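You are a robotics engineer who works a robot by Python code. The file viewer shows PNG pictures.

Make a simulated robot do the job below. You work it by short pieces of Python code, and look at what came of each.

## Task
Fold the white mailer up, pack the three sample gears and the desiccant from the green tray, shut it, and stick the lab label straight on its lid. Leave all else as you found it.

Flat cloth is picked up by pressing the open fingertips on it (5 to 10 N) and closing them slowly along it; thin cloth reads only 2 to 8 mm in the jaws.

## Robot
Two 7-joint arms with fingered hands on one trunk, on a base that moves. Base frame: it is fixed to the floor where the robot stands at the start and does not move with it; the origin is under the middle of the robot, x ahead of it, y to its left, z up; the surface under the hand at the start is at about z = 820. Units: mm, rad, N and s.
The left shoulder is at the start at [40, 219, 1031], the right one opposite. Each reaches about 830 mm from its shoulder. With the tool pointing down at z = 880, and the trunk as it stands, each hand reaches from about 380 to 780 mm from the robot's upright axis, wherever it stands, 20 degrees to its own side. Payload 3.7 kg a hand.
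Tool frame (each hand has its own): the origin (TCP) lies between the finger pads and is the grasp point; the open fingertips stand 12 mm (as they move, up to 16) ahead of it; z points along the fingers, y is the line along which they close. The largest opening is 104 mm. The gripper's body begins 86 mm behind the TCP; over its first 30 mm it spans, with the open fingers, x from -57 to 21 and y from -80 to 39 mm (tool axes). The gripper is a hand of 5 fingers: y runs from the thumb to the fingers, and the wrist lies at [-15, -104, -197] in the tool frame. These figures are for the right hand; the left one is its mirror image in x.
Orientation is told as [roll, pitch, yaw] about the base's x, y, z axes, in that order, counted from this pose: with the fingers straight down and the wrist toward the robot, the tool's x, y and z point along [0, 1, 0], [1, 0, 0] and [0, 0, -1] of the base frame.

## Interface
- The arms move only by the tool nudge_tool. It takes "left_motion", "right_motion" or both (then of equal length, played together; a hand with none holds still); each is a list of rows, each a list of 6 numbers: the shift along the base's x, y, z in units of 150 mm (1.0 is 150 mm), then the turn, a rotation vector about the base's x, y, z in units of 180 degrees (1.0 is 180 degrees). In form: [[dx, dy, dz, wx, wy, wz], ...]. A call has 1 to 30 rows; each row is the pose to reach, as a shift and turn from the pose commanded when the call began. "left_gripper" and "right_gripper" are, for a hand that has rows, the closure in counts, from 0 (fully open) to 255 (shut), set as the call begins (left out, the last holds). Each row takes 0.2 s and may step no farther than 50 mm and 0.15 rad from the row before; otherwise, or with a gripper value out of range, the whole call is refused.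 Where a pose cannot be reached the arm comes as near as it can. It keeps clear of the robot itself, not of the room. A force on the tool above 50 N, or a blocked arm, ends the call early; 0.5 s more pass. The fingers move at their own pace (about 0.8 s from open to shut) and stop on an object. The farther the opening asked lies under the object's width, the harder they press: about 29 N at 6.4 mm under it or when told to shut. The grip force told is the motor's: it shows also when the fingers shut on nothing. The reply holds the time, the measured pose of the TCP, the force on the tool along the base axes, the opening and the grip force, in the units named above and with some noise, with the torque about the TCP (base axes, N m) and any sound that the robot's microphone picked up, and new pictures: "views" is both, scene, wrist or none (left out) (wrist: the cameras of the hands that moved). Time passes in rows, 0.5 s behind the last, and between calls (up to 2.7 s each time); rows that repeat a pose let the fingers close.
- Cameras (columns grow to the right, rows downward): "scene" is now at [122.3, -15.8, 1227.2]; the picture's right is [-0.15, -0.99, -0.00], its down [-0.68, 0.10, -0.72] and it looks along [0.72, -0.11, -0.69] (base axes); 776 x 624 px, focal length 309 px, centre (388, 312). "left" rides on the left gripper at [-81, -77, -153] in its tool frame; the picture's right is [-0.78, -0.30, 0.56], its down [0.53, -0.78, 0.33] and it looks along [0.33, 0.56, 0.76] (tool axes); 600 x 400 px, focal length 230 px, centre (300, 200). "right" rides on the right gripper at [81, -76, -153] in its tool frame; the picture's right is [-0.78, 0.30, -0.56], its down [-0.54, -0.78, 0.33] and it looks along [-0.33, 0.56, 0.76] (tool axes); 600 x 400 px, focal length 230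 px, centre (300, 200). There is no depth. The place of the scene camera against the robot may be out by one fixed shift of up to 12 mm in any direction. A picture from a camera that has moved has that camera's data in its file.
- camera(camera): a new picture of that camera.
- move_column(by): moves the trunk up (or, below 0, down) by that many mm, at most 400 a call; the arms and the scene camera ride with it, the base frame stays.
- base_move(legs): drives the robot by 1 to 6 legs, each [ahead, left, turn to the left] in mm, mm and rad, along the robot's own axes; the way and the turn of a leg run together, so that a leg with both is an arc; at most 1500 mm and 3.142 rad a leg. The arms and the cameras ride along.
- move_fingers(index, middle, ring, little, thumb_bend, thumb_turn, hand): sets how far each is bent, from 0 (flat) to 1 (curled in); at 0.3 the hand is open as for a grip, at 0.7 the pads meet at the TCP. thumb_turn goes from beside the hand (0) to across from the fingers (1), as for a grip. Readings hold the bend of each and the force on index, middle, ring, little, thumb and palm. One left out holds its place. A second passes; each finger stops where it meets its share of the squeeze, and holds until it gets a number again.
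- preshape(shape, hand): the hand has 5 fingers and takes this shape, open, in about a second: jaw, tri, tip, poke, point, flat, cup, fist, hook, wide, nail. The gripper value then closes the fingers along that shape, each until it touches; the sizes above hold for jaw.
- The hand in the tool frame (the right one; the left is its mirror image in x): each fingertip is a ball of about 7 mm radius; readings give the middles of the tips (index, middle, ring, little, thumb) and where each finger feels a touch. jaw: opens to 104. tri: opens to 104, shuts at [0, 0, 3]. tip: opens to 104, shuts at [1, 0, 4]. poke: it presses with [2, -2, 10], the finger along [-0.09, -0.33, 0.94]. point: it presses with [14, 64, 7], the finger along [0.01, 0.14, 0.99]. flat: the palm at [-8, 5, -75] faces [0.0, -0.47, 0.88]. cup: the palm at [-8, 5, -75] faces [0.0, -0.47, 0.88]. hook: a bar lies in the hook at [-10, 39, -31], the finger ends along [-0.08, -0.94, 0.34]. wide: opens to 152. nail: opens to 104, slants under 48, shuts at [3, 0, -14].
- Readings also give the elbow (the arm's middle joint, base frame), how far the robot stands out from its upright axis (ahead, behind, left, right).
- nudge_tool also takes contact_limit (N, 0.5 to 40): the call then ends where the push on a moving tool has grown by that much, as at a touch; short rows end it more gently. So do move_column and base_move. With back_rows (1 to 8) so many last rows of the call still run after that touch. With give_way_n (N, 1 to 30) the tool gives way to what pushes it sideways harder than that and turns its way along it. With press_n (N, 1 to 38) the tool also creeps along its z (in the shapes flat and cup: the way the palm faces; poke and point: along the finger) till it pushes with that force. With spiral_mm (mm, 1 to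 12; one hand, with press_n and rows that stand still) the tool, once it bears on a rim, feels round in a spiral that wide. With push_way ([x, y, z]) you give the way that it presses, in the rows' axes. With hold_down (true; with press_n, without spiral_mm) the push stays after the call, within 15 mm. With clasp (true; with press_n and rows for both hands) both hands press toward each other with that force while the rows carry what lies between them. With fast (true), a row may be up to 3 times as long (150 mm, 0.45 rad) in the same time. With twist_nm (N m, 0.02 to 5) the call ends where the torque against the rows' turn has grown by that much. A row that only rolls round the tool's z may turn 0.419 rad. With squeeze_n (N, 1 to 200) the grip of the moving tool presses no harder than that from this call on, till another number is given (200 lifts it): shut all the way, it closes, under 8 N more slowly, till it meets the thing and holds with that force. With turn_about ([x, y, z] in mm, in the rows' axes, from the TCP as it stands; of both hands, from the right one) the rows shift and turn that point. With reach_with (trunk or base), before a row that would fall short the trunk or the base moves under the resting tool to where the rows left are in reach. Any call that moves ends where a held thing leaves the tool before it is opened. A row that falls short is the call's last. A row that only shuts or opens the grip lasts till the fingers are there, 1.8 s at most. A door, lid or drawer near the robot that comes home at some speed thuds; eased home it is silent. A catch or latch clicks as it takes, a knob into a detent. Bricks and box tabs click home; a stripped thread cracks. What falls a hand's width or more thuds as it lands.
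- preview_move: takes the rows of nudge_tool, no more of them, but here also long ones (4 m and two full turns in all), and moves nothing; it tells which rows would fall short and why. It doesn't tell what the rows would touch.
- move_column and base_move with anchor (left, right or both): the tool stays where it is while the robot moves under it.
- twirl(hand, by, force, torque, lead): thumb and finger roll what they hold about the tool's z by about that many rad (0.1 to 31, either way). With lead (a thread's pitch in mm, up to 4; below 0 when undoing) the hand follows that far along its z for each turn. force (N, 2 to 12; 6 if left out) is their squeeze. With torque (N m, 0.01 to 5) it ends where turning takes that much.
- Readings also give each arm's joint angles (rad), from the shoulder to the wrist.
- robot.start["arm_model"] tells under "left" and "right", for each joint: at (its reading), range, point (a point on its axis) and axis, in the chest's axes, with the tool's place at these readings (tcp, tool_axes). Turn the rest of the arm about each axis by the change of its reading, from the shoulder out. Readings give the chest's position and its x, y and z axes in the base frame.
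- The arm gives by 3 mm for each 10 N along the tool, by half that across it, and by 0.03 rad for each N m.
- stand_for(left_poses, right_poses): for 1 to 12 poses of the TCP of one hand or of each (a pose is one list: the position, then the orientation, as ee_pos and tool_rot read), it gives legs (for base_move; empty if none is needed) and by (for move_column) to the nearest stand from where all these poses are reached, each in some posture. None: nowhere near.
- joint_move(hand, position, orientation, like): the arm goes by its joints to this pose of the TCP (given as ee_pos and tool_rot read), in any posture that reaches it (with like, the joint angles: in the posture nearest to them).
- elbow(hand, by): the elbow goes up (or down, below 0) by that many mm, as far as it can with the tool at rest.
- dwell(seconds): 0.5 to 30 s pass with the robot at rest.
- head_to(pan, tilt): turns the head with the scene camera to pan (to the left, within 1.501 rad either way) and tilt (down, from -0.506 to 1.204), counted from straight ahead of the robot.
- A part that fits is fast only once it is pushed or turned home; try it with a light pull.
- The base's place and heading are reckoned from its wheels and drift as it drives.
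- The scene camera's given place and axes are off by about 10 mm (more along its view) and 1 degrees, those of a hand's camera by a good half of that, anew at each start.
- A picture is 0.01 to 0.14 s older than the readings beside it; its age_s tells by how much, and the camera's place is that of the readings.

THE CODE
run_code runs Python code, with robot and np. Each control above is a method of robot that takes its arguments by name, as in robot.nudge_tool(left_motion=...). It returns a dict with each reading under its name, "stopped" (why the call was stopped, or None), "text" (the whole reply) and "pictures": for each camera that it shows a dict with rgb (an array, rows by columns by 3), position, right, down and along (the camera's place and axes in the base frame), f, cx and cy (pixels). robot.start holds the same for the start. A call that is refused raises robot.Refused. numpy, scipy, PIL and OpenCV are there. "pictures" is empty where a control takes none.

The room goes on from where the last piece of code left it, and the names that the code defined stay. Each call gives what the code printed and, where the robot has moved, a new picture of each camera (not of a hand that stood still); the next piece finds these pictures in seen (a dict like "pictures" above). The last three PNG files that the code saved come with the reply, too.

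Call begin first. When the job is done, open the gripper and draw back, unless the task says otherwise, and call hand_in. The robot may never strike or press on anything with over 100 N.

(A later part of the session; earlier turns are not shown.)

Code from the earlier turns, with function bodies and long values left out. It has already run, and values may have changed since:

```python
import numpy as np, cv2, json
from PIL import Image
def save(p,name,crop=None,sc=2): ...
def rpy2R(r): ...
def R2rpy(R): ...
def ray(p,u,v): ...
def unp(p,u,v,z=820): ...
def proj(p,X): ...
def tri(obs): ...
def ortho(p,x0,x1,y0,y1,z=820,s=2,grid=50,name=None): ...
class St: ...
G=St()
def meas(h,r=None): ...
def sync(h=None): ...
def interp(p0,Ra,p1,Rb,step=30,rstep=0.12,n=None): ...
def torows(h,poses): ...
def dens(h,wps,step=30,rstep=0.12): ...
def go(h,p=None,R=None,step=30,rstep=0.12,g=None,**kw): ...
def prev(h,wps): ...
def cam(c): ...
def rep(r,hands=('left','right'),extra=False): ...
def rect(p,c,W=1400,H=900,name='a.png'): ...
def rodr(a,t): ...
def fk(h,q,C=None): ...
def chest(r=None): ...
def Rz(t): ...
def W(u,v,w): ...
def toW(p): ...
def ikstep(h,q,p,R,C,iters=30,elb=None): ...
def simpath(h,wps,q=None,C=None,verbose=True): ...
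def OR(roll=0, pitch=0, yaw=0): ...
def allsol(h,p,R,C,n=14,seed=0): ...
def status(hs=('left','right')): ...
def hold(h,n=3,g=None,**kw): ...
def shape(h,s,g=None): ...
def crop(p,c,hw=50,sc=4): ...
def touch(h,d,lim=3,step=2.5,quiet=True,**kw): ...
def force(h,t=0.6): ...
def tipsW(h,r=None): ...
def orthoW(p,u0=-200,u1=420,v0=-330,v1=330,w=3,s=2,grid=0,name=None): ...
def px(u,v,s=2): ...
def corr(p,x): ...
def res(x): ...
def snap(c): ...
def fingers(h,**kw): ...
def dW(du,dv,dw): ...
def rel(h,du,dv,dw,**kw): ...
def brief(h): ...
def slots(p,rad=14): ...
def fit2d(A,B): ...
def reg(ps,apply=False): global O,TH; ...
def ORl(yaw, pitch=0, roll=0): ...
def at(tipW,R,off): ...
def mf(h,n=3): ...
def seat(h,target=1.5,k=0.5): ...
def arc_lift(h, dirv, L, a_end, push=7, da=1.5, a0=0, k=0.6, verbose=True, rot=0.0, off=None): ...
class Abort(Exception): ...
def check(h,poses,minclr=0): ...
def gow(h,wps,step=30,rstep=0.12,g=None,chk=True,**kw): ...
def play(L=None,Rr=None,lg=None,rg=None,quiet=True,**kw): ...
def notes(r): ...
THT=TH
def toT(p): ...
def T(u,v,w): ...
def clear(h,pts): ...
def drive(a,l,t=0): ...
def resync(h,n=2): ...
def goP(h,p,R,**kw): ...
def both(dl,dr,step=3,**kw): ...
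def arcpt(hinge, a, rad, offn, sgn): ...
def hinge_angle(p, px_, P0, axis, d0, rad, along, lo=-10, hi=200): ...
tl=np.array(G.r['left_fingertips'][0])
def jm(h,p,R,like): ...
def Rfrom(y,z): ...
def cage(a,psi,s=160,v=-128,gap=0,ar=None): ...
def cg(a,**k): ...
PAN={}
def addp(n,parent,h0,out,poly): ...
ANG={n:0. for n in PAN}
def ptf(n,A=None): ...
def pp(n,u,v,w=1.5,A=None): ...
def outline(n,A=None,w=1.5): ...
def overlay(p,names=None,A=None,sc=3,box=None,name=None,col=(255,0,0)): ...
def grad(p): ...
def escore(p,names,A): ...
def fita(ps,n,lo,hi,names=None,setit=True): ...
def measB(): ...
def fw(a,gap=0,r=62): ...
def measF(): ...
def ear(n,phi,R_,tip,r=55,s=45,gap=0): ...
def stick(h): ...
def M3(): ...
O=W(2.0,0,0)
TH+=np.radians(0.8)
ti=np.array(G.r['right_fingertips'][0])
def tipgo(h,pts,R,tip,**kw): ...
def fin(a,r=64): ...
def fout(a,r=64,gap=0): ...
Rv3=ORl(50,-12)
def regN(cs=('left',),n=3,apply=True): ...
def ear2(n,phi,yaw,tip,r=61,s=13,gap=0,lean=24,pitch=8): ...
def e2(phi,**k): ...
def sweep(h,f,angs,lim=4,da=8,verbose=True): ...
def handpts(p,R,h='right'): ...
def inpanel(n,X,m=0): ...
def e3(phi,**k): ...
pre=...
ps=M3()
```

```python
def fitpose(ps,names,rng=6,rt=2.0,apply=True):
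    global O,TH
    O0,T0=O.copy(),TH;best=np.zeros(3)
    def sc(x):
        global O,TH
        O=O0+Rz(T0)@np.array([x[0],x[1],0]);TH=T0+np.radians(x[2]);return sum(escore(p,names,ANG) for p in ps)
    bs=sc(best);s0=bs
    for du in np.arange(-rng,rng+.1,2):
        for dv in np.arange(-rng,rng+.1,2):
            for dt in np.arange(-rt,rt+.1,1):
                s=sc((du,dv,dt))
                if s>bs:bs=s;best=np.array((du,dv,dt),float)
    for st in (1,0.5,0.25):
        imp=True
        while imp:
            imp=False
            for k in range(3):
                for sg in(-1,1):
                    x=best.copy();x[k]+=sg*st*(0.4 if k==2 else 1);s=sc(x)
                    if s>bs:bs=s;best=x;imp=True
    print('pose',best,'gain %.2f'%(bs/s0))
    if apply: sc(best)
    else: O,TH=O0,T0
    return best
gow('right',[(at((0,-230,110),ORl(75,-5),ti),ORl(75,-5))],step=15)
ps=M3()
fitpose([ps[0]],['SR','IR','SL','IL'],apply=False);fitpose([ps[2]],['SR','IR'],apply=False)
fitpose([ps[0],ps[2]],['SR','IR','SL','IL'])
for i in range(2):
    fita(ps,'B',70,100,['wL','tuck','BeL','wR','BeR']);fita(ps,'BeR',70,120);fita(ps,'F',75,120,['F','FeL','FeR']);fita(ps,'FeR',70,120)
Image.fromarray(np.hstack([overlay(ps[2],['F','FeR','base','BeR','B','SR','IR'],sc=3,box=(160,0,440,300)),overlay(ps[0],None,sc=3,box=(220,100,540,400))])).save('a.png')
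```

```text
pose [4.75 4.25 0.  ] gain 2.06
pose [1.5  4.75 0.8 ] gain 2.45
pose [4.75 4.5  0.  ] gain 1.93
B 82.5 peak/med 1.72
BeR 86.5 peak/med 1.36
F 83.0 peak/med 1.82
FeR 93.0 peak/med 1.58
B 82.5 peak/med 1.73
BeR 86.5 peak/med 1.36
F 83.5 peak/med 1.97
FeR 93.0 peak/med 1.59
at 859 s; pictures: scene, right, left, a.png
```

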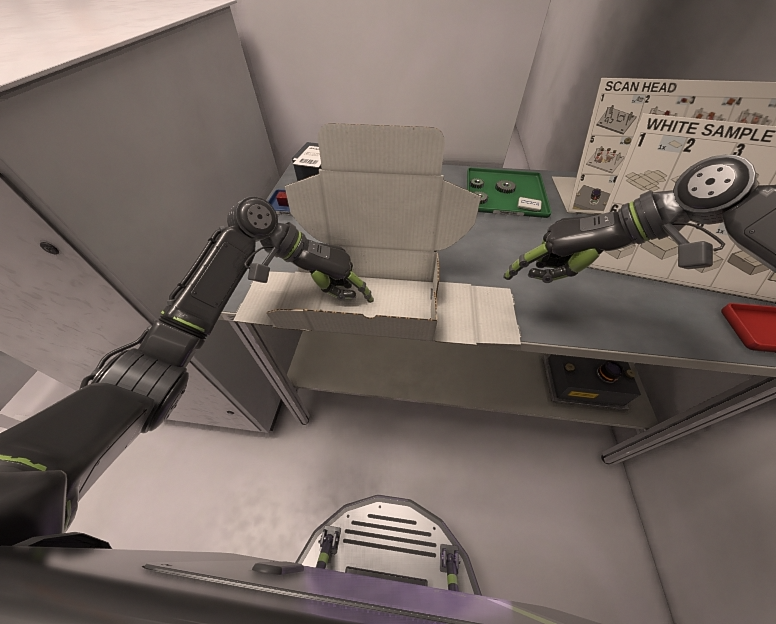

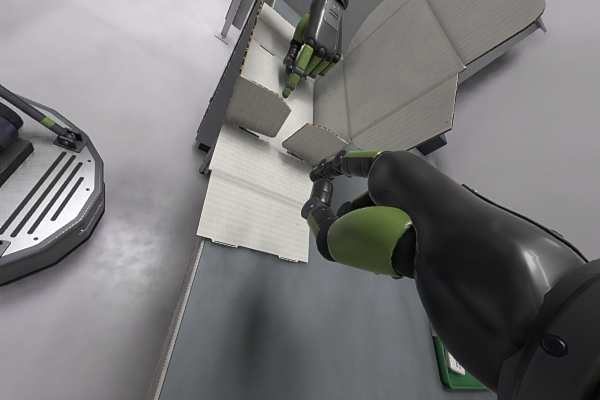

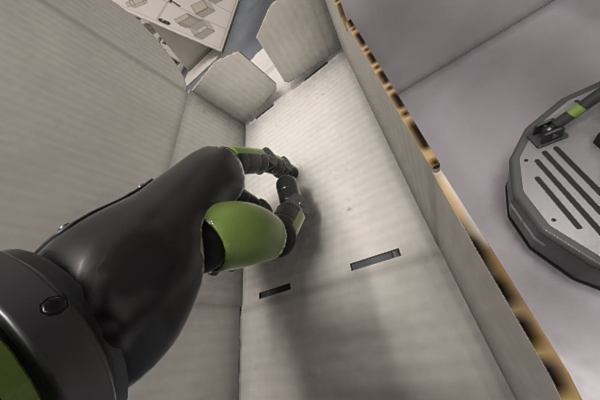

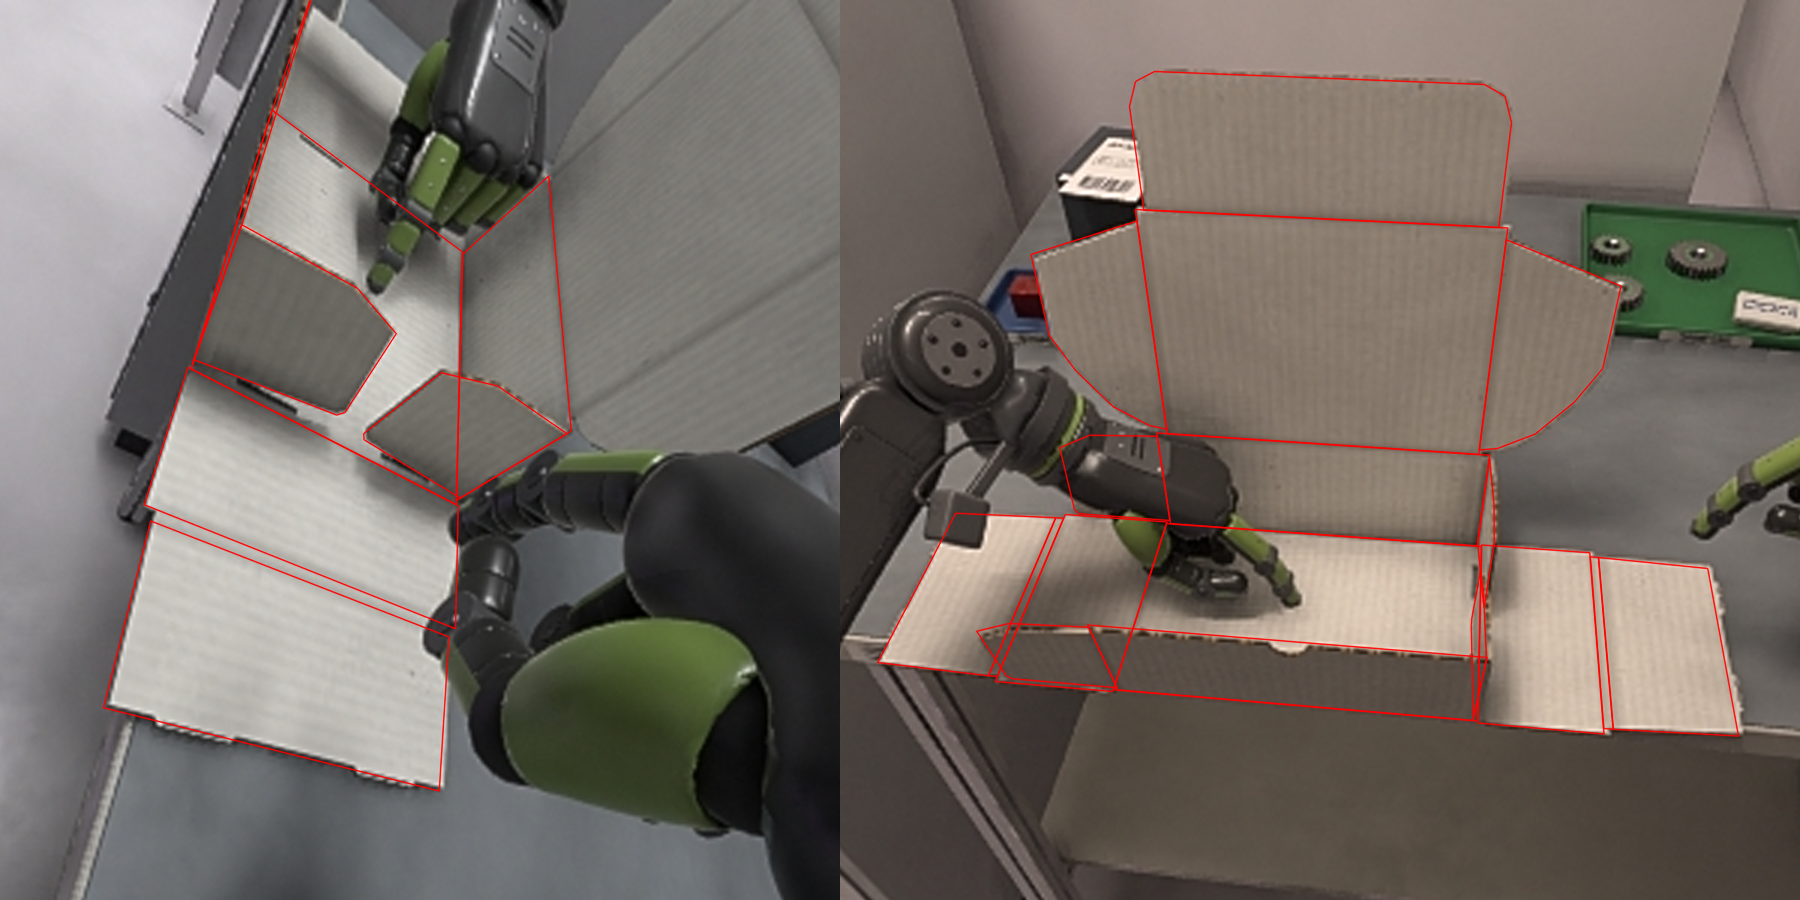

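```python
def M2(): return [snap('scene'),snap('right')]
gow('right',[e3(75,gap=10,s=20)],step=15);resync('right')
sweep('right',e3,(85,110,133),verbose=False);brief('right');fita(M2(),'BeR',100,145)
sweep('right',e3,(120,78),verbose=False)
gow('right',[(at((10,-210,60),ORl(80,-5),ti),ORl(80,-5)),(at((0,-230,110),ORl(75,-5),ti),ORl(75,-5))],step=15)
ps=M2();fita(ps,'B',70,100,['wL','tuck','BeL','wR','BeR']);fita(ps,'BeR',70,120);fita(ps,'F',75,120,['F','FeL','FeR']);fita(ps,'FeR',70,120)
gow('right',[(at((-125,-130,110),Rv3,ti),Rv3),(at(fout(75,gap=5),Rv3,ti),Rv3)],step=15);resync('right')
for a in (86,90,93,96):
    tipgo('right',[fout(a)],Rv3,ti,step=2,contact_limit=4);mf('right');brief('right')
    if G.r['right_finger forces'][0]>2.5:break
fita([snap('scene'),snap('left')],'F',75,120,['F','FeL','FeR'])
G.r=robot.dwell(seconds=15);brief('right')
tipgo('right',[fout(76)],Rv3,ti,step=1.5)
for i in range(3):
    fita([snap('scene'),snap('left')],'F',75,120,['F','FeL','FeR']);G.r=robot.dwell(seconds=10)
```

```text
r tcp [  36.4 -140.1    9.6] F [-0.6 -0.5  0. ] ff [0.8, 0.1, 0.1, 0.1, 0.0, 0.1] touch [(0, [31.6, -70.8, 17.8])] th [  14.7 -112.9   38. ] ix [ 26.5 -77.9  21.3] None
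BeR 133.0 peak/med 1.28
B 82.5 peak/med 2.01
BeR 99.0 peak/med 1.89
F 82.5 peak/med 2.03
FeR 93.5 peak/med 2.22
r tcp [-118.8 -147.8   50.5] F [-0.3  0.1  0.1] ff [0.1, 0.0, 0.0, 0.1, 0.1, 0.0] touch [] th [-116.  -117.1   83.1] ix [-88.8 -93.   63.5] None
r tcp [-113.9 -148.1   52. ] F [-1.1 -0.3 -0. ] ff [1.4, 0.1, 0.0, 0.0, 0.0, 0.1] touch [(0, [-77.7, -88.7, 62.0])] th [-111.2 -117.4   84.6] ix [-85.4 -92.8  64.3] None
r tcp [-112.4 -146.    50.8] F [-5.5 -1.2  0.2] ff [6.0, 0.0, 0.0, 0.0, 0.0, 0.0] touch [(0, [-77.3, -86.3, 58.7])] th [-110.  -115.3   83.4] ix [-84.7 -90.2  63.1] None
F 89.5 peak/med 2.03
r tcp [-112.4 -145.8   50.7] F [-6.  -1.5 -0.4] ff [5.9, 0.0, 0.1, 0.0, 0.1, 0.1] touch [(0, [-77.3, -85.4, 60.5])] th [-110.  -115.1   83.3] ix [-84.7 -90.4  63.2] None
F 89.5 peak/med 2.38
F 89.5 peak/med 2.38
F 89.5 peak/med 2.40
at 943 s; pictures: scene, right, left
```

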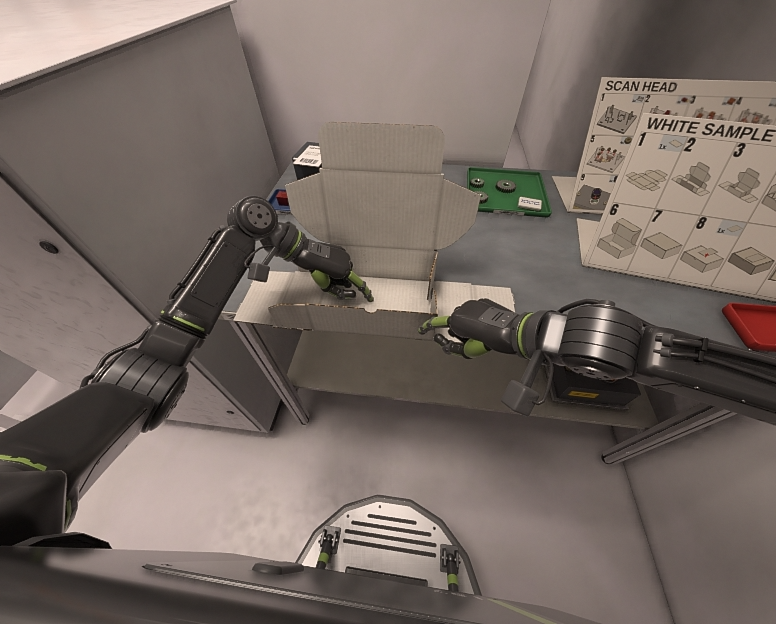

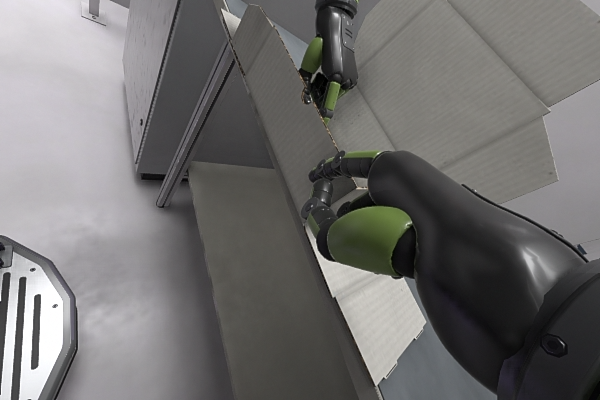

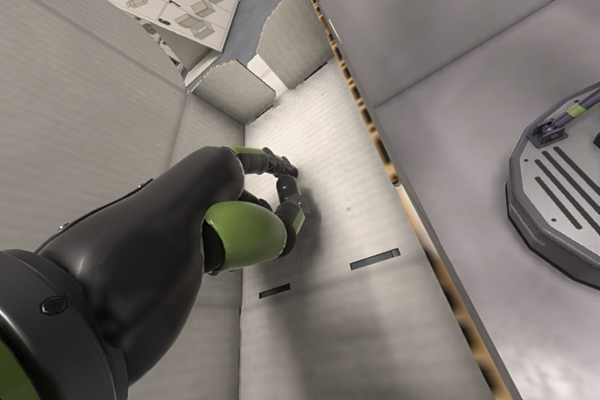

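```python
gow('right',[(at((-120,-130,130),Rv3,ti),Rv3)],step=15)
rel('left',0,0,15,step=4)
RLp=ORl(-60,0)
gow('left',[(at((0,20,110),G.cmd['left'][1],tl),G.cmd['left'][1]),(at((-70,150,130),RLp,tl),RLp)],step=20)
shape('right','poke');hold('right',6);tp=np.array(G.r['right_fingertips'][0]);print(G.r['right_fingertips'])
RH=ORl(75,-8)
tipgo('right',[(-5,-25,120)],RH,tp);resync('right');tipgo('right',[(-5,-25,17)],RH,tp,step=10,contact_limit=4);brief('right')
touch('right',(0,0,-12),3,1);hold('right',12,press_n=12,hold_down=True,push_way=[0,0,-1]);brief('right');print(G.r['right_fingertips'][0])
def eFL(phi,**k): return ear2('FeL',phi,-np.interp(phi,[0,45,120],[50,57,62]),tl,lean=np.interp(phi,[45,120],[22,15]),**k)
def eBL(phi,**k): return ear2('BeL',phi,-np.interp(phi,[0,60,120],[62,68,85]),tl,lean=np.interp(phi,[0,45,120],[17,15,20]),pitch=np.interp(phi,[0,30,70],[3,8,8]),**k)
def simclr(h,wps):
    C=chest();q=np.array(G.r[h+'_joint angles']);p,R=fk(h,q,C)[:2]
    for w in wps:
        worst=0;cl=1e9
        for a,b in interp(p,R,np.array(w[0],float),w[1],30,0.12):
            q,e1,e2_,pts=ikstep(h,q,a,b,C);worst=max(worst,e1+100*e2_);cl=min(cl,clear(h,pts))
        p,R=w;X=handpts(p,R,h)
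        print(' err %.0f clr %.0f q=%s elbow=%s wrist=%s'%(worst,cl,q,toW(pts[3]).round(),toW(pts[5]).round()),[(n,int(inpanel(n,X).min())) for n in(('wL','lid') if h=='left' else ('wR','lid'))])
simclr('left',[eFL(0,gap=25,s=40)]+[eFL(a) for a in (0,45,90,128)]+[eBL(0,gap=-40,r=105,s=25),eBL(0,gap=10,r=100)]+[eBL(a) for a in (0,30,60,90,130)])
```

```text
right poke None w 0.0 tips [[1.6, 4.5, 3.4], [-8.7, -4.1, -42.7], [-25.6, -7.4, -51.0], [-37.8, -9.1, -55.3], [10.4, -0.5, -37.8]] bend [0.68, 0.9, 0.92, 0.92, 1.0, 0.94]
[[1.7, -0.1, 2.3], [-8.3, -3.5, -46.9], [-24.7, -6.9, -56.5], [-37.2, -9.3, -60.6], [5.8, -3.4, -41.5]]
r tcp [ -4.6 -26.   15.5] F [-0.1  0.2 -0.2] ff [0.1, 0.0, 0.1, 0.0, 0.1, 0.0] touch [] th [-12.5 -33.2  56.2] ix [ -6.2 -25.4  13.2] None
r tcp [ -4.  -25.7  13.8] F [-0.2 -0.3 10.8] ff [11.4, 0.0, 0.0, 0.0, 0.0, 0.0] touch [(0, [-8.0, -20.7, 3.5])] th [-12.1 -33.2  54.4] ix [ -5.4 -24.5  10.8] None
[1.6, 0.3, 3.1]
 err 0 clr 82 q=[-0.26  0.79  0.3   2.32  1.06 -1.22 -0.54] elbow=[-506.  391.  103.] wrist=[-253.  300.  219.] [('wL', 198), ('lid', 209)]
 err 0 clr 124 q=[-0.18  0.77  0.18  2.21  1.01 -1.17 -0.59] elbow=[-491.  384.   94.] wrist=[-228.  300.  192.] [('wL', 176), ('lid', 192)]
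 err 0 clr 37 q=[ 0.12  0.78  0.03  1.8   1.4  -1.21 -0.86] elbow=[-423.  381.   96.] wrist=[-141.  346.  169.] [('wL', 125), ('lid', 146)]
 err 0 clr 40 q=[ 0.47  0.7  -0.23  1.55  1.43 -1.43 -0.76] elbow=[-340.  357.  108.] wrist=[-59. 317. 182.] [('wL', 70), ('lid', 90)]
 err 0 clr 72 q=[ 0.64  0.63 -0.39  1.52  1.35 -1.58 -0.6 ] elbow=[-300.  336.  119.] wrist=[-29. 261. 205.] [('wL', 47), ('lid', 54)]
 err 0 clr 2 q=[ 1.09  0.6  -0.52  0.75  1.26 -1.75 -1.03] elbow=[-225.  325.  210.] wrist=[ 63. 371. 241.] [('wL', 71), ('lid', 115)]
 err 18 clr 4 q=[ 1.23  0.47 -0.56  0.41  1.19 -1.64 -1.18] elbow=[-195.  288.  238.] wrist=[ 89. 359. 227.] [('wL', 69), ('lid', 114)]
 err 5 clr 28 q=[ 1.25  0.4  -0.57  0.37  1.18 -1.64 -1.15] elbow=[-186.  268.  241.] wrist=[101. 327. 224.] [('wL', 36), ('lid', 74)]
 err 0 clr 36 q=[ 1.06  0.52 -0.49  0.73  1.28 -1.71 -1.06] elbow=[-218.  303.  197.] wrist=[ 73. 337. 217.] [('wL', 43), ('lid', 73)]
 err 0 clr 35 q=[ 0.86  0.59 -0.38  1.02  1.39 -1.66 -1.02] elbow=[-256.  325.  157.] wrist=[ 33. 339. 201.] [('wL', 55), ('lid', 74)]
 err 0 clr 43 q=[ 0.75  0.59 -0.32  1.16  1.46 -1.59 -1.16] elbow=[-275.  325.  135.] wrist=[ 14. 324. 187.] [('wL', 30), ('lid', 59)]
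 err 0 clr 63 q=[ 0.69  0.55 -0.35  1.34  1.37 -1.45 -1.28] elbow=[-281.  316.  120.] wrist=[ -0. 274. 194.] [('wL', 10), ('lid', 17)]
at 966 s; pictures: scene, right, left
```

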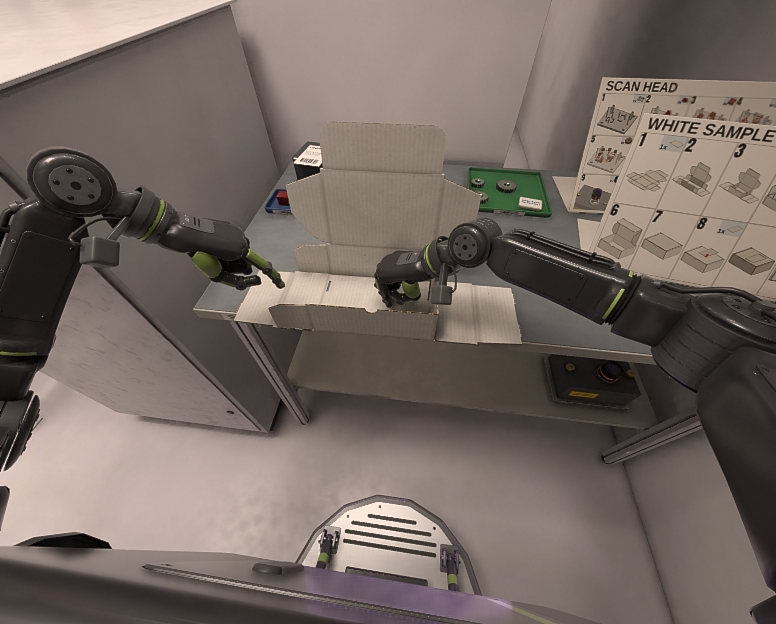

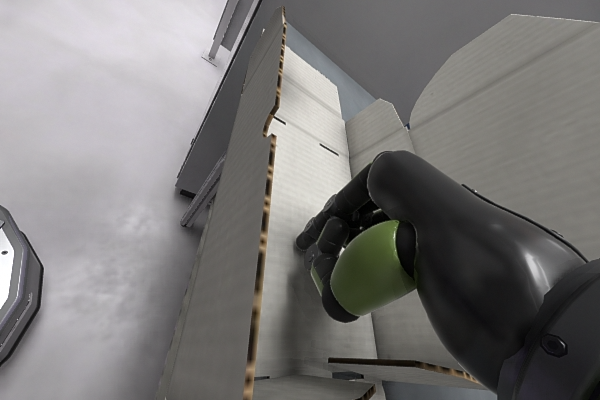

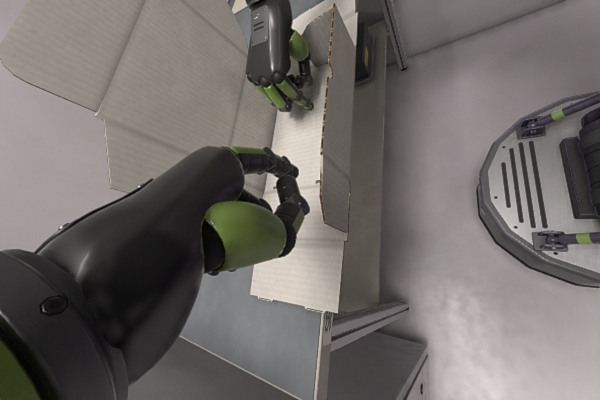

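```python
def ML(): return [snap('scene'),snap('left')]
fitpose(ML(),['SR','IR','SL','IL'],rng=4,rt=1)
ANG['F']=89
gow('left',[eFL(0,gap=30,s=60),eFL(0,gap=12)],step=15);resync('left');print(tipsW('left')[0])
ok=sweep('left',eFL,(0,25,50,80,105,129))
ps=ML();fita(ps,'FeL',20,145)
if ok:
    sweep('left',eFL,(120,78),verbose=False)
    gow('left',[(at((-20,190,80),ORl(-62,0),tl),ORl(-62,0))],step=15)
    ps=ML();fita(ps,'F',75,120,['F','FeR']);fita(ps,'FeL',70,120);fita(ps,'B',70,100,['wL','tuck','BeL','wR'])
```

```text
pose [-1.  -2.   0.2] gain 1.10
[-98.69 176.13   1.12]
0 l tcp [-114.7  232.2   12.6] F [-0.1 -0.1 -0. ] ff [0.2, 0.0, 0.0, 0.1, 0.0, 0.0] touch [] th [-116.2  194.9   35.9] ix [-84.5 175.5  15.5] None
25 l tcp [-81.5 231.7   7.2] F [-0.7  0.6 -0.5] ff [1.1, 0.1, 0.0, 0.0, 0.0, 0.0] touch [(0, [-49.4, 169.7, 14.1])] th [-85.6 198.3  35.6] ix [-56.9 173.6  17. ] None
50 l tcp [-54.5 219.2   2.3] F [-0.6  0.5 -0.1] ff [0.9, 0.0, 0.1, 0.0, 0.0, 0.0] touch [(0, [-27.0, 156.1, 12.9])] th [-58.4 189.2  34.4] ix [-33.5 160.4  16.1] None
80 l tcp [-33.5 192.5   4. ] F [-0.3  0.9  0.2] ff [0.5, 0.1, 0.0, 0.1, 0.1, 0.1] touch [(0, [-14.7, 124.7, 13.1])] th [-33.6 163.6  37.4] ix [-14.  133.3  15.7] None
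105 l tcp [-31.  168.4   8.3] F [0.6 0.8 0.4] ff [0.7, 0.0, 0.1, 0.0, 0.0, 0.1] touch [(0, [-14.7, 98.9, 12.0])] th [-28.7 137.8  40. ] ix [-13.1 106.5  15. ] None
129 l tcp [-37.8 145.3  15.2] F [ 0.8  0.5 -0. ] ff [0.7, 0.0, 0.1, 0.1, 0.1, 0.0] touch [(0, [-24.2, 75.7, 12.5])] th [-33.8 112.5  44.4] ix [-21.7  84.1  16.3] None
FeL 128.0 peak/med 2.35
F 85.5 peak/med 2.14
FeL 93.0 peak/med 3.10
B 80.5 peak/med 2.11
at 1002 s; pictures: scene, left
```

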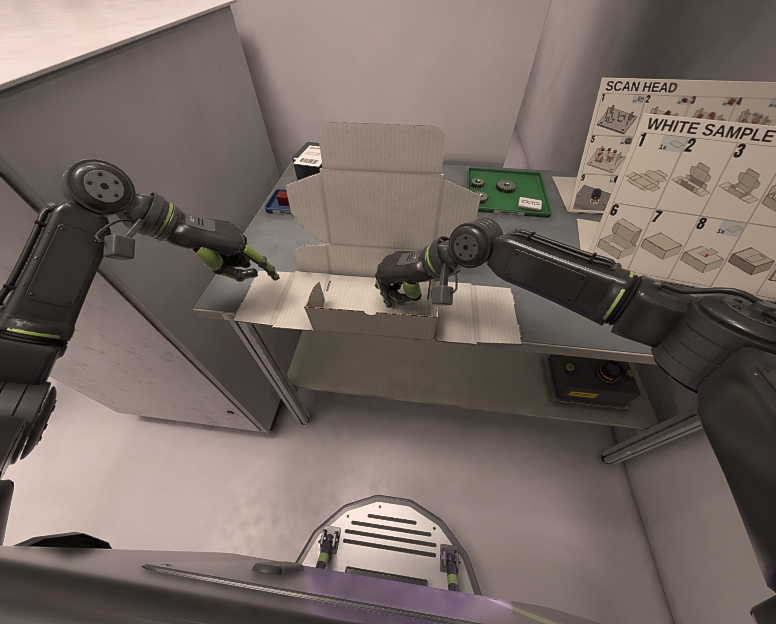

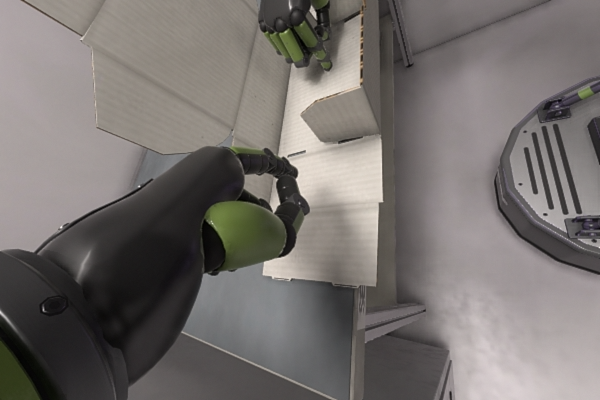

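```python
ANG['B']=82
def eBL(phi,**k): return ear2('BeL',phi,-np.interp(phi,[0,60,120],[55,62,78]),tl,lean=np.interp(phi,[0,45,120],[17,15,20]),pitch=np.interp(phi,[0,30,70],[2,8,8]),**k)
pre=[eBL(0,gap=-45,r=88,s=25),eBL(0,gap=8,r=86,s=16),eBL(0,gap=8,s=14)]
simclr('left',pre+[eBL(a) for a in (0,30,60,90,130)])
gow('left',pre[:1],step=15);resync('left');print(tipsW('left')[0])
gow('left',pre[1:],step=5,contact_limit=4);brief('left');status(['left'])
if not G.r['stopped']:
    ok=sweep('left',eBL,(0,25,50,80,105,129))
    ps=ML();fita(ps,'BeL',20,145)
    if ok:
        sweep('left',eBL,(120,78),verbose=False)
        gow('left',[(at((0,190,80),ORl(-62,0),tl),ORl(-62,0))],step=15)
        ps=ML();fita(ps,'F',75,120,['F','FeR','FeL']);fita(ps,'FeL',70,120);fita(ps,'B',70,100,['wL','tuck','wR']);fita(ps,'BeL',70,120)
```

```text
err 0 clr 20 q=[ 0.95  0.64 -0.44  1.03  1.25 -1.73 -0.77] elbow=[-248.  340.  182.] wrist=[ 38. 350. 245.] [('wL', 61), ('lid', 101)]
 err 0 clr 26 q=[ 1.19  0.47 -0.52  0.51  1.16 -1.62 -1.01] elbow=[-199.  291.  227.] wrist=[ 89. 348. 229.] [('wL', 55), ('lid', 100)]
 err 0 clr 51 q=[ 1.14  0.46 -0.52  0.62  1.16 -1.62 -0.92] elbow=[-202.  288.  213.] wrist=[ 89. 323. 227.] [('wL', 34), ('lid', 77)]
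 err 0 clr 52 q=[ 1.09  0.49 -0.51  0.72  1.17 -1.64 -0.88] elbow=[-210.  297.  203.] wrist=[ 81. 323. 227.] [('wL', 34), ('lid', 75)]
 err 0 clr 42 q=[ 0.98  0.55 -0.45  0.89  1.25 -1.69 -0.88] elbow=[-232.  316.  181.] wrist=[ 58. 333. 221.] [('wL', 43), ('lid', 73)]
 err 0 clr 40 q=[ 0.8   0.61 -0.34  1.14  1.37 -1.63 -0.88] elbow=[-268.  334.  147.] wrist=[ 19. 336. 204.] [('wL', 56), ('lid', 74)]
 err 0 clr 47 q=[ 0.68  0.6  -0.28  1.26  1.43 -1.54 -1.02] elbow=[-288.  333.  125.] wrist=[ -2. 323. 188.] [('wL', 36), ('lid', 65)]
 err 0 clr 65 q=[ 0.63  0.56 -0.31  1.42  1.34 -1.4  -1.14] elbow=[-295.  322.  110.] wrist=[-17. 275. 190.] [('wL', 13), ('lid', 25)]
[ 46.98 203.02  31.5 ]
l tcp [ 71.8 236.5  22.8] F [-0.2  0.6  0.2] ff [0.2, 0.0, 0.1, 0.0, 0.0, 0.0] touch [] th [ 81.9 200.7  46.4] ix [ 94.8 177.9  13.4] None
left tcp [ 71.8 236.5  22.8] rpy [-14.3  11.7 -57. ] elbow [-205.  294.  211.] wrist [ 87. 325. 230.] clr 50 q [ 1.12  0.47 -0.5   0.66  1.15 -1.64 -0.92]
0 l tcp [ 64.1 236.5  21.6] F [0.2 0.1 0.2] ff [0.1, 0.0, 0.0, 0.0, 0.0, 0.0] touch [] th [ 74.2 200.7  45.3] ix [ 87.5 177.4  12.3] None
25 l tcp [ 41.6 235.   23.2] F [ 1.2 -0.1 -0. ] ff [1.1, 0.0, 0.0, 0.0, 0.0, 0.1] touch [(0, [55.4, 172.1, 19.0])] th [ 49.9 200.3  49. ] ix [ 61.  175.3  17.6] None
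50 l tcp [ 19.9 222.7  19.1] F [0.8 0.9 0. ] ff [1.1, 0.0, 0.0, 0.0, 0.0, 0.1] touch [(0, [34.1, 153.7, 14.9])] th [ 24.8 189.8  48.1] ix [ 37.2 162.   19.7] None
80 l tcp [  8.5 197.5  13.3] F [0.2 0.6 0.2] ff [0.6, 0.0, 0.0, 0.0, 0.0, 0.0] touch [(0, [16.9, 127.3, 19.4])] th [  5.9 168.   46. ] ix [ 19.3 136.1  22.8] None
105 l tcp [ 15.5 171.1  11. ] F [-0.4  0.7 -0.2] ff [0.9, 0.1, 0.0, 0.1, 0.0, 0.0] touch [(0, [24.3, 102.0, 19.0])] th [  4.7 142.7  43. ] ix [ 19.5 107.8  22.9] None
129 l tcp [ 26.7 146.   12.6] F [-0.6  0.8 -0.1] ff [1.0, 0.0, 0.0, 0.0, 0.0, 0.0] touch [(0, [31.4, 76.7, 18.4])] th [ 10.1 116.7  41.1] ix [26.3 82.1 21.4] None
BeL 132.5 peak/med 1.81
F 86.5 peak/med 2.09
FeL 93.0 peak/med 2.65
B 81.5 peak/med 3.52
BeL 94.0 peak/med 1.89
at 1035 s; pictures: scene, left
```

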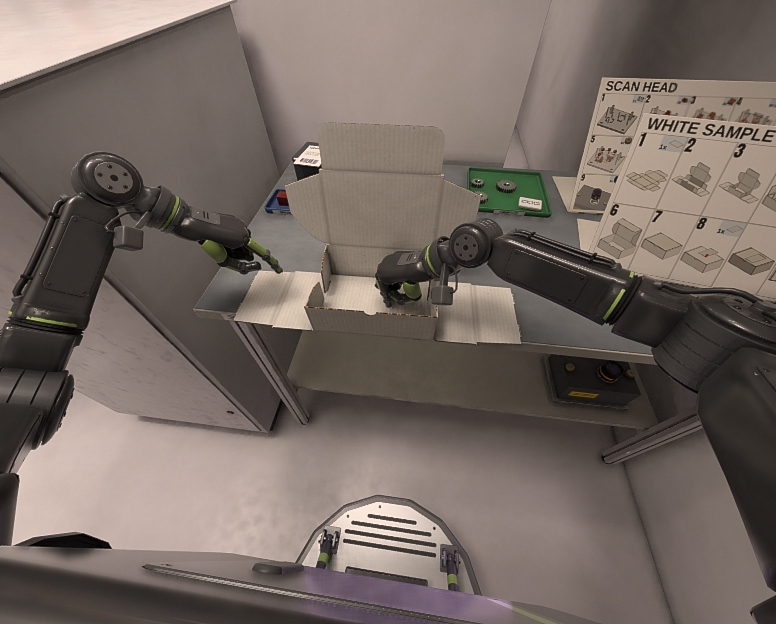

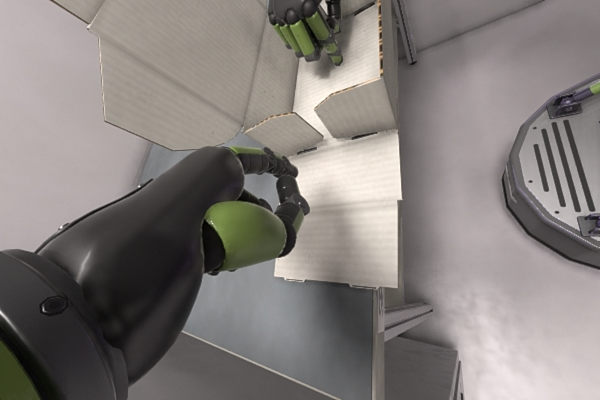

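```python
Rn=ORl(-65,-15)
def nb(a,v=163,gap=0): return at(pp('wL',76.5+172,v,-7-gap,{**ANG,'B':a}),Rn,tl),Rn
pre=[(at((20,205,170),Rn,tl),Rn),nb(80,200,8),nb(80,163,8)]
simclr('left',pre+[nb(88)])
```

```text
err 0 clr -32 q=[ 0.77  0.78 -0.08  1.38  1.56 -1.67 -0.9 ] elbow=[-295.  379.  170.] wrist=[-43. 410. 317.] [('wL', 83), ('lid', 125)]
 err 0 clr -31 q=[ 1.2   0.58 -0.28  0.72  1.39 -1.63 -1.2 ] elbow=[-212.  325.  239.] wrist=[ 59. 405. 315.] [('wL', 32), ('lid', 94)]
 err 0 clr -11 q=[ 1.13  0.55 -0.28  0.86  1.38 -1.6  -1.09] elbow=[-214.  317.  221.] wrist=[ 60. 368. 315.] [('wL', 15), ('lid', 59)]
 err 0 clr 8 q=[ 1.01  0.61 -0.24  1.09  1.43 -1.62 -0.97] elbow=[-236.  335.  197.] wrist=[ 28. 368. 320.] [('wL', 9), ('lid', 55)]
at 1035 s; pictures: none, as the robot has not moved
```

```python
Rn=ORl(-60,2)
def eartop(n,A,r=44):
    su=-1 if n[0]=='F' else 1;sv=1 if n[-1]=='L' else -1
    return pp(n,su*149.3,sv*(114.5+r),1.5,{**ANG,**A})
X=eartop('BeL',{});X2=eartop('BeL',{'B':88});print(X,X2)
tipgo('left',[(0,190,110),X+[0,0,22]],Rn,tl,step=15);resync('left');tipgo('left',[X+[0,0,16]],Rn,tl)
tipgo('left',[X+[0,0,8],X2+[0,0,6.5]],Rn,tl,step=1,contact_limit=3);mf('left');brief('left')
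ps=ML();fita(ps,'B',70,100,['wL','tuck','wR'])
tipgo('left',[X+[-5,0,25]],Rn,tl,step=3)
ps=ML();fita(ps,'B',70,100,['wL','tuck','wR']);fita(ps,'BeL',70,120);fita(ps,'F',75,120,['F','FeR','FeL']);
```

```text
[ 43.85 111.43  79.99] [ 35.17 111.43  75.79]
l tcp [ 15.5 173.5  83.1] F [-0.3 -0.2  1. ] ff [0.3, 0.0, 0.0, 0.1, 0.1, 0.0] touch [] th [ 15.2 137.4 108.5] ix [ 35.6 111.3  81.6] None
B 88.5 peak/med 3.23
B 88.0 peak/med 2.95
BeL 96.0 peak/med 2.11
F 85.5 peak/med 1.92
at 1046 s; pictures: scene, left
```

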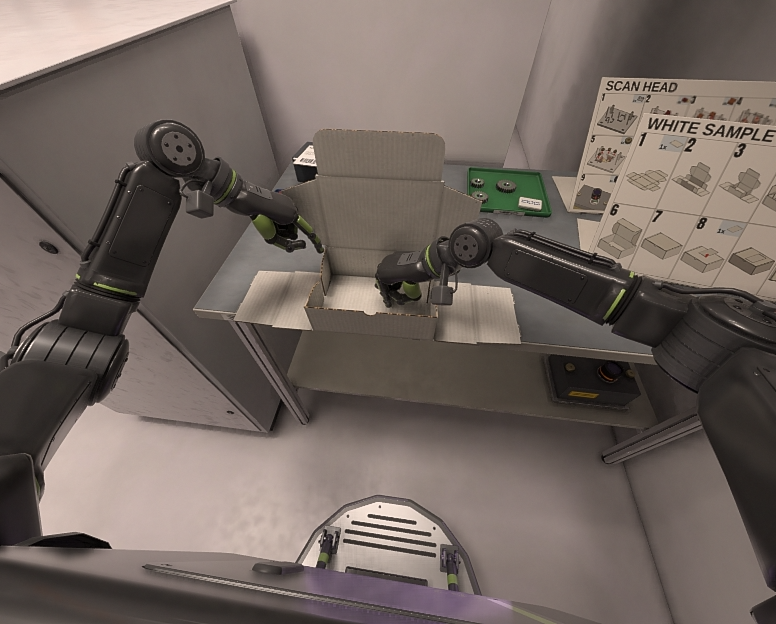

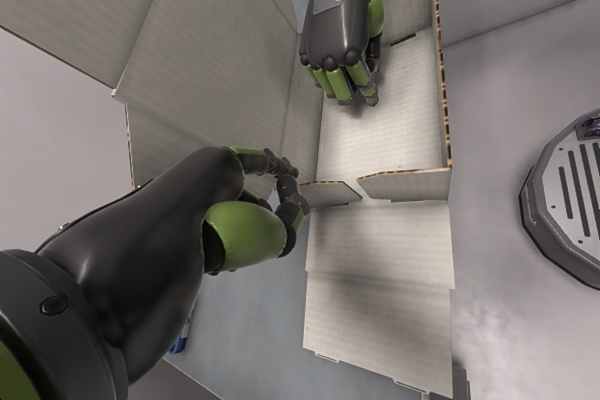

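```python
X=eartop('FeL',{});X2=eartop('FeL',{'F':88.5})
tipgo('left',[X+[0,0,22]],Rn,tl,step=8);tipgo('left',[X+[0,0,8],X2+[0,0,6.5]],Rn,tl,step=1,contact_limit=3);tipgo('left',[X+[0,10,40]],Rn,tl,step=5)
gow('left',[(at((-70,190,130),ORl(-45,-10),tl),ORl(-45,-10))],step=15)
shape('left','jaw',0);hold('left',3);TJ=np.array(G.r['left_fingertips']);print(TJ)
ps=ML();fitpose(ps,['SR','IR','SL','IL'],rng=3,rt=1);fita(ps,'F',75,120,['F','FeR','FeL']);fita(ps,'FeL',70,120);fita(ps,'BeL',70,120)
print('box in table frame',toT(O),np.degrees(TH-THT))
orthoW(ps[0],-120,0,-330,400,w=0,s=2,grid=20,name='a.png')
def side_pose(m,S,beta,u,yaw,pitch,tip,r=48,gap=0):
    t=1 if m=='L' else -1
    X=pp('I'+m,u,t*(202+r),-7-gap,{**ANG,'S'+m:S,'s'+m:beta/2,'I'+m:beta/2})
    R_=ORl(-t*yaw,pitch);return at(X,R_,tip),R_
KS=np.array([ # k, S, beta, u, yaw, pitch
[0,0,0,-66,12,-55],[1,12,10,-63,18,-55],[2,30,12,-60,28,-55],[3,55,12,-55,45,-50],[4,75,12,-38,52,-40],[5,90,12,-28,60,-28],[6,90,50,-20,75,-22],[7,90,90,-15,88,-22]])
def sp(m,k,tip,**kw):
    x=[np.interp(k,KS[:,0],KS[:,i]) for i in range(1,6)];return side_pose(m,*x,tip,**kw)
def shift(pr,du,dv,dw): return pr[0]+dW(du,dv,dw),pr[1]
pre=[shift(sp('L',0,TJ[0]),-40,-30,110),shift(sp('L',0,TJ[0]),-35,0,-15),shift(sp('L',0,TJ[0]),0,0,-15)]
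simclr('left',pre+[sp('L',k,TJ[0]) for k in range(8)])
```

```text
left jaw 0 w 104.0 tips [[-5.6, 57.8, 3.4], [10.6, 58.8, 3.7], [26.7, 60.0, -0.5], [42.7, 57.4, -19.6], [-0.5, -59.6, 1.6]] bend [0.3, 0.3, 0.3, 0.3, 0.3, 0.97]
[[ -5.6  57.8   3.4]
 [ 10.6  58.8   3.7]
 [ 26.7  60.   -0.5]
 [ 42.7  57.4 -19.6]
 [ -0.5 -59.6   1.6]]
pose [2.   0.25 0.2 ] gain 1.01
F 89.0 peak/med 1.91
FeL 92.5 peak/med 2.42
BeL 93.5 peak/med 2.25
box in table frame [-192.39   -1.28    0.  ] 1.4875202280582303
 err 0 clr 83 q=[-0.49 -0.05  0.58  2.27  1.54 -0.69 -1.22] elbow=[-611.  163.   32.] wrist=[-354.  294.   85.] [('wL', 194), ('lid', 214)]
 err 0 clr 213 q=[-0.38 -0.09  0.65  1.79  1.9  -0.86 -1.78] elbow=[-578.  151.   19.] wrist=[-348.  324.  -40.] [('wL', 236), ('lid', 245)]
 err 0 clr 182 q=[-0.3  -0.05  0.61  1.74  1.85 -0.81 -1.75] elbow=[-552.  161.   11.] wrist=[-313.  324.  -40.] [('wL', 210), ('lid', 220)]
 err 0 clr 182 q=[-0.31 -0.04  0.6   1.79  1.82 -0.78 -1.69] elbow=[-557.  165.   12.] wrist=[-313.  324.  -25.] [('wL', 203), ('lid', 214)]
 err 0 clr 161 q=[-0.32  0.08  0.58  1.86  1.8  -0.81 -1.52] elbow=[-557.  202.   14.] wrist=[-301.  347.   12.] [('wL', 184), ('lid', 200)]
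 err 0 clr 129 q=[-0.28  0.23  0.56  1.89  1.82 -0.91 -1.38] elbow=[-542.  248.   20.] wrist=[-278.  371.   52.] [('wL', 162), ('lid', 184)]
 err 0 clr 72 q=[-0.16  0.47  0.45  1.87  1.84 -1.06 -1.17] elbow=[-497.  316.   41.] wrist=[-223.  389.  117.] [('wL', 141), ('lid', 160)]
 err 0 clr 48 q=[ 0.    0.65  0.27  1.92  1.7  -1.08 -0.9 ] elbow=[-450.  360.   70.] wrist=[-178.  362.  180.] [('wL', 112), ('lid', 128)]
 err 0 clr 44 q=[ 0.28  0.77  0.02  1.87  1.62 -1.2  -0.73] elbow=[-387.  384.  107.] wrist=[-129.  331.  236.] [('wL', 77), ('lid', 110)]
 err 0 clr 54 q=[ 0.58  0.71 -0.22  1.64  1.67 -1.42 -0.89] elbow=[-320.  363.  126.] wrist=[-59. 307. 248.] [('wL', 51), ('lid', 61)]
 err 0 clr 65 q=[ 0.72  0.6  -0.34  1.36  1.71 -1.57 -1.16] elbow=[-280.  331.  132.] wrist=[ -2. 291. 218.] [('wL', 33), ('lid', 33)]
at 1060 s; pictures: scene, left, a.png
```

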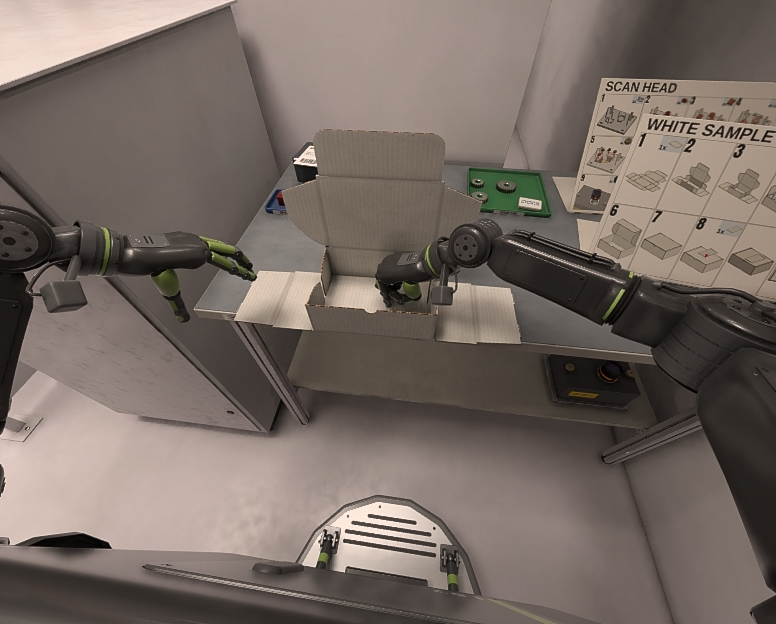

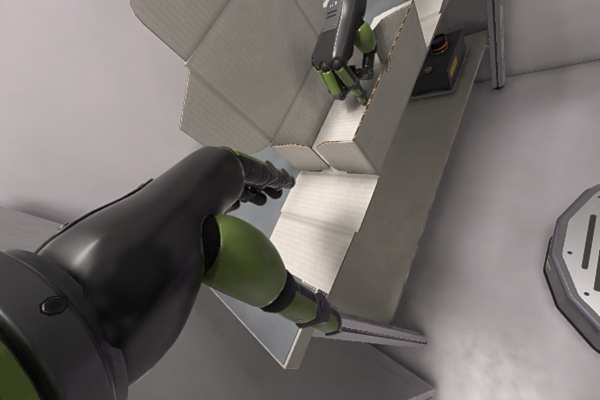

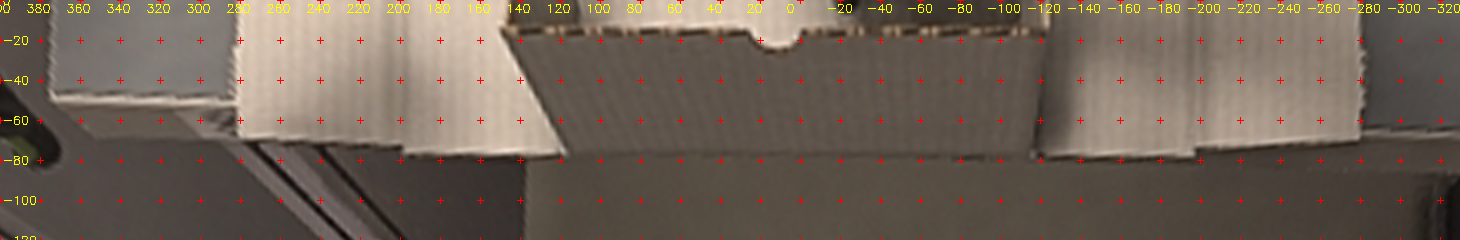

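```python
KS[0,3:5]=(-65,0);KS[1,3:5]=(-63,8);KS[2,4]=22
pre=[shift(sp('L',0,TJ[0]),-40,-30,110),shift(sp('L',0,TJ[0]),-35,0,-12),shift(sp('L',0,TJ[0]),0,0,-12)]
gow('left',pre[:2],step=20);resync('left');gow('left',pre[1:2]);status(['left'])
gow('left',pre[2:],step=3,contact_limit=3);brief('left');print(tipsW('left'))
fL=lambda k:sp('L',k,TJ[0])
if not G.r['stopped']: sweep('left',fL,(0,0.5,1,1.5,2),lim=5,da=0.25)
```

```text
left tcp [-136.5  255.7  -65.4] rpy [  0.5 -55.2  -0.4] elbow [-621.  319.   80.] wrist [-360.  271.  -38.] clr 248 q [-0.64  0.5  -0.02  1.89  0.92  0.46 -0.48]
l tcp [-100.3  256.7  -65.7] F [ 0.4  0.  -0.3] ff [0.0, 0.2, 0.0, 0.0, 0.0, 0.0] touch [] th [-134.5  256.5 -115. ] ix [-64.6 251.  -20.2] None
[[ -64.57  250.95  -20.18]
 [ -63.78  267.15  -19.46]
 [ -66.58  283.23  -16.02]
 [ -83.78  299.16   -7.2 ]
 [-134.55  256.49 -114.99]]
0 l tcp [-103.2  256.6  -54.5] F [-0.2 -0.4 -0.4] ff [0.0, 0.6, 0.1, 0.0, 0.1, 0.1] touch [(1, [-74.2, 266.5, 14.0])] th [-137.4  256.4 -103.8] ix [-67.5 250.9  -9. ] None
0.5 l tcp [-101.3  259.1  -35.1] F [-0.5 -0.4 -0.6] ff [0.1, 0.9, 0.0, 0.1, 0.0, 0.0] touch [(1, [-72.3, 265.3, 33.9])] th [-135.7  261.2  -84.2] ix [-65.7 251.1  10.2] None
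1 l tcp [-99.1 257.7 -15.4] F [-0.2  0.7 -0.3] ff [0.0, 0.6, 0.0, 0.0, 0.0, 0.1] touch [(1, [-73.6, 262.6, 53.9])] th [-132.9  262.1  -64.8] ix [-64.5 247.3  30.2] None
1.5 l tcp [-96.6 257.3   2.2] F [-0.2  0.7 -0.7] ff [0.1, 0.8, 0.0, 0.0, 0.0, 0.0] touch [(1, [-72.6, 258.7, 74.1])] th [-129.7  265.8  -47.1] ix [-63.5 242.7  47.8] None
2 l tcp [-90.8 250.7  22.5] F [ 0.2  0.8 -0.4] ff [0.0, 0.8, 0.0, 0.1, 0.1, 0.0] touch [(1, [-69.6, 249.3, 95.2])] th [-122.7  263.3  -26.7] ix [-62.2 232.5  64.1] None
at 1082 s; pictures: scene, left
```

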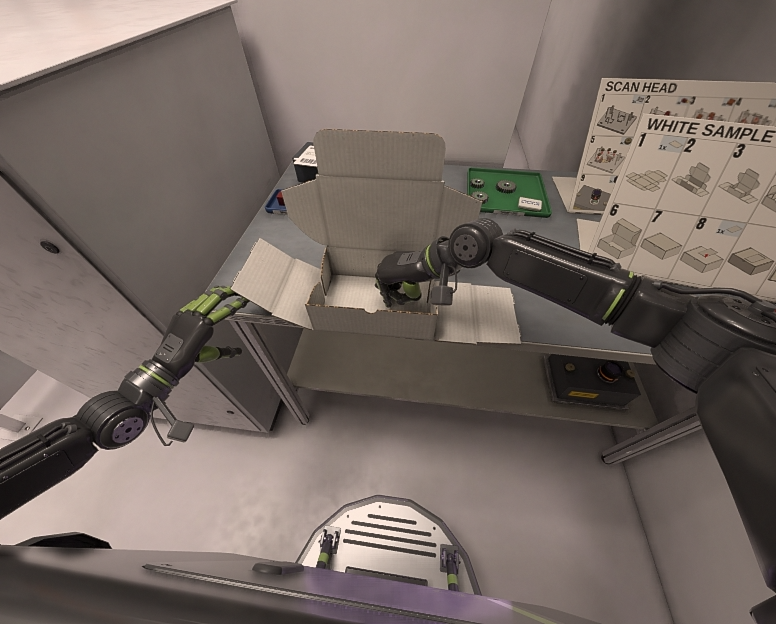

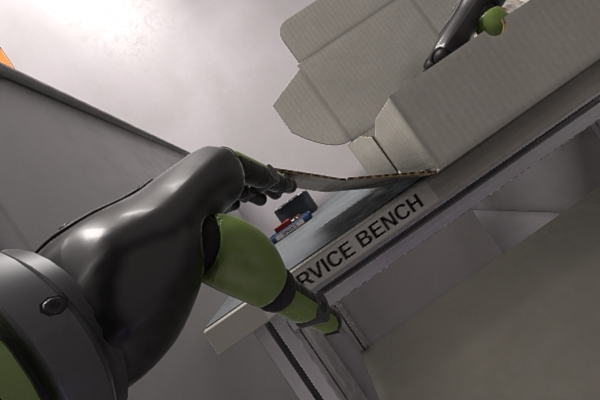

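```python
def fitside(ps,m,Sr=(0,100),Br=(-5,190),st=2.0):
    best=(-1,)
    for S in np.arange(*Sr,st):
        for b in np.arange(*Br,st*1.5):
            A={**ANG,'S'+m:S,'s'+m:b/2,'I'+m:b/2};s=sum(escore(p,['S'+m,'I'+m],A) for p in ps)
            if s>best[0]:best=(s,S,b)
    _,S,b=best;ANG.update({'S'+m:S,'s'+m:b/2,'I'+m:b/2});print('side',m,'S',S,'beta',b);return S,b
ps=ML();fitside(ps,'L',(10,50),(0,60))
Image.fromarray(np.hstack([overlay(ps[1],['SL','sL','IL','FeL'],sc=3,box=(220,60,480,260)),overlay(ps[0],['SL','sL','IL'],sc=4,box=(180,200,380,350))])).save('a.png')
```

```text
side L S 28.0 beta 21.0
at 1082 s; pictures: a.png
```

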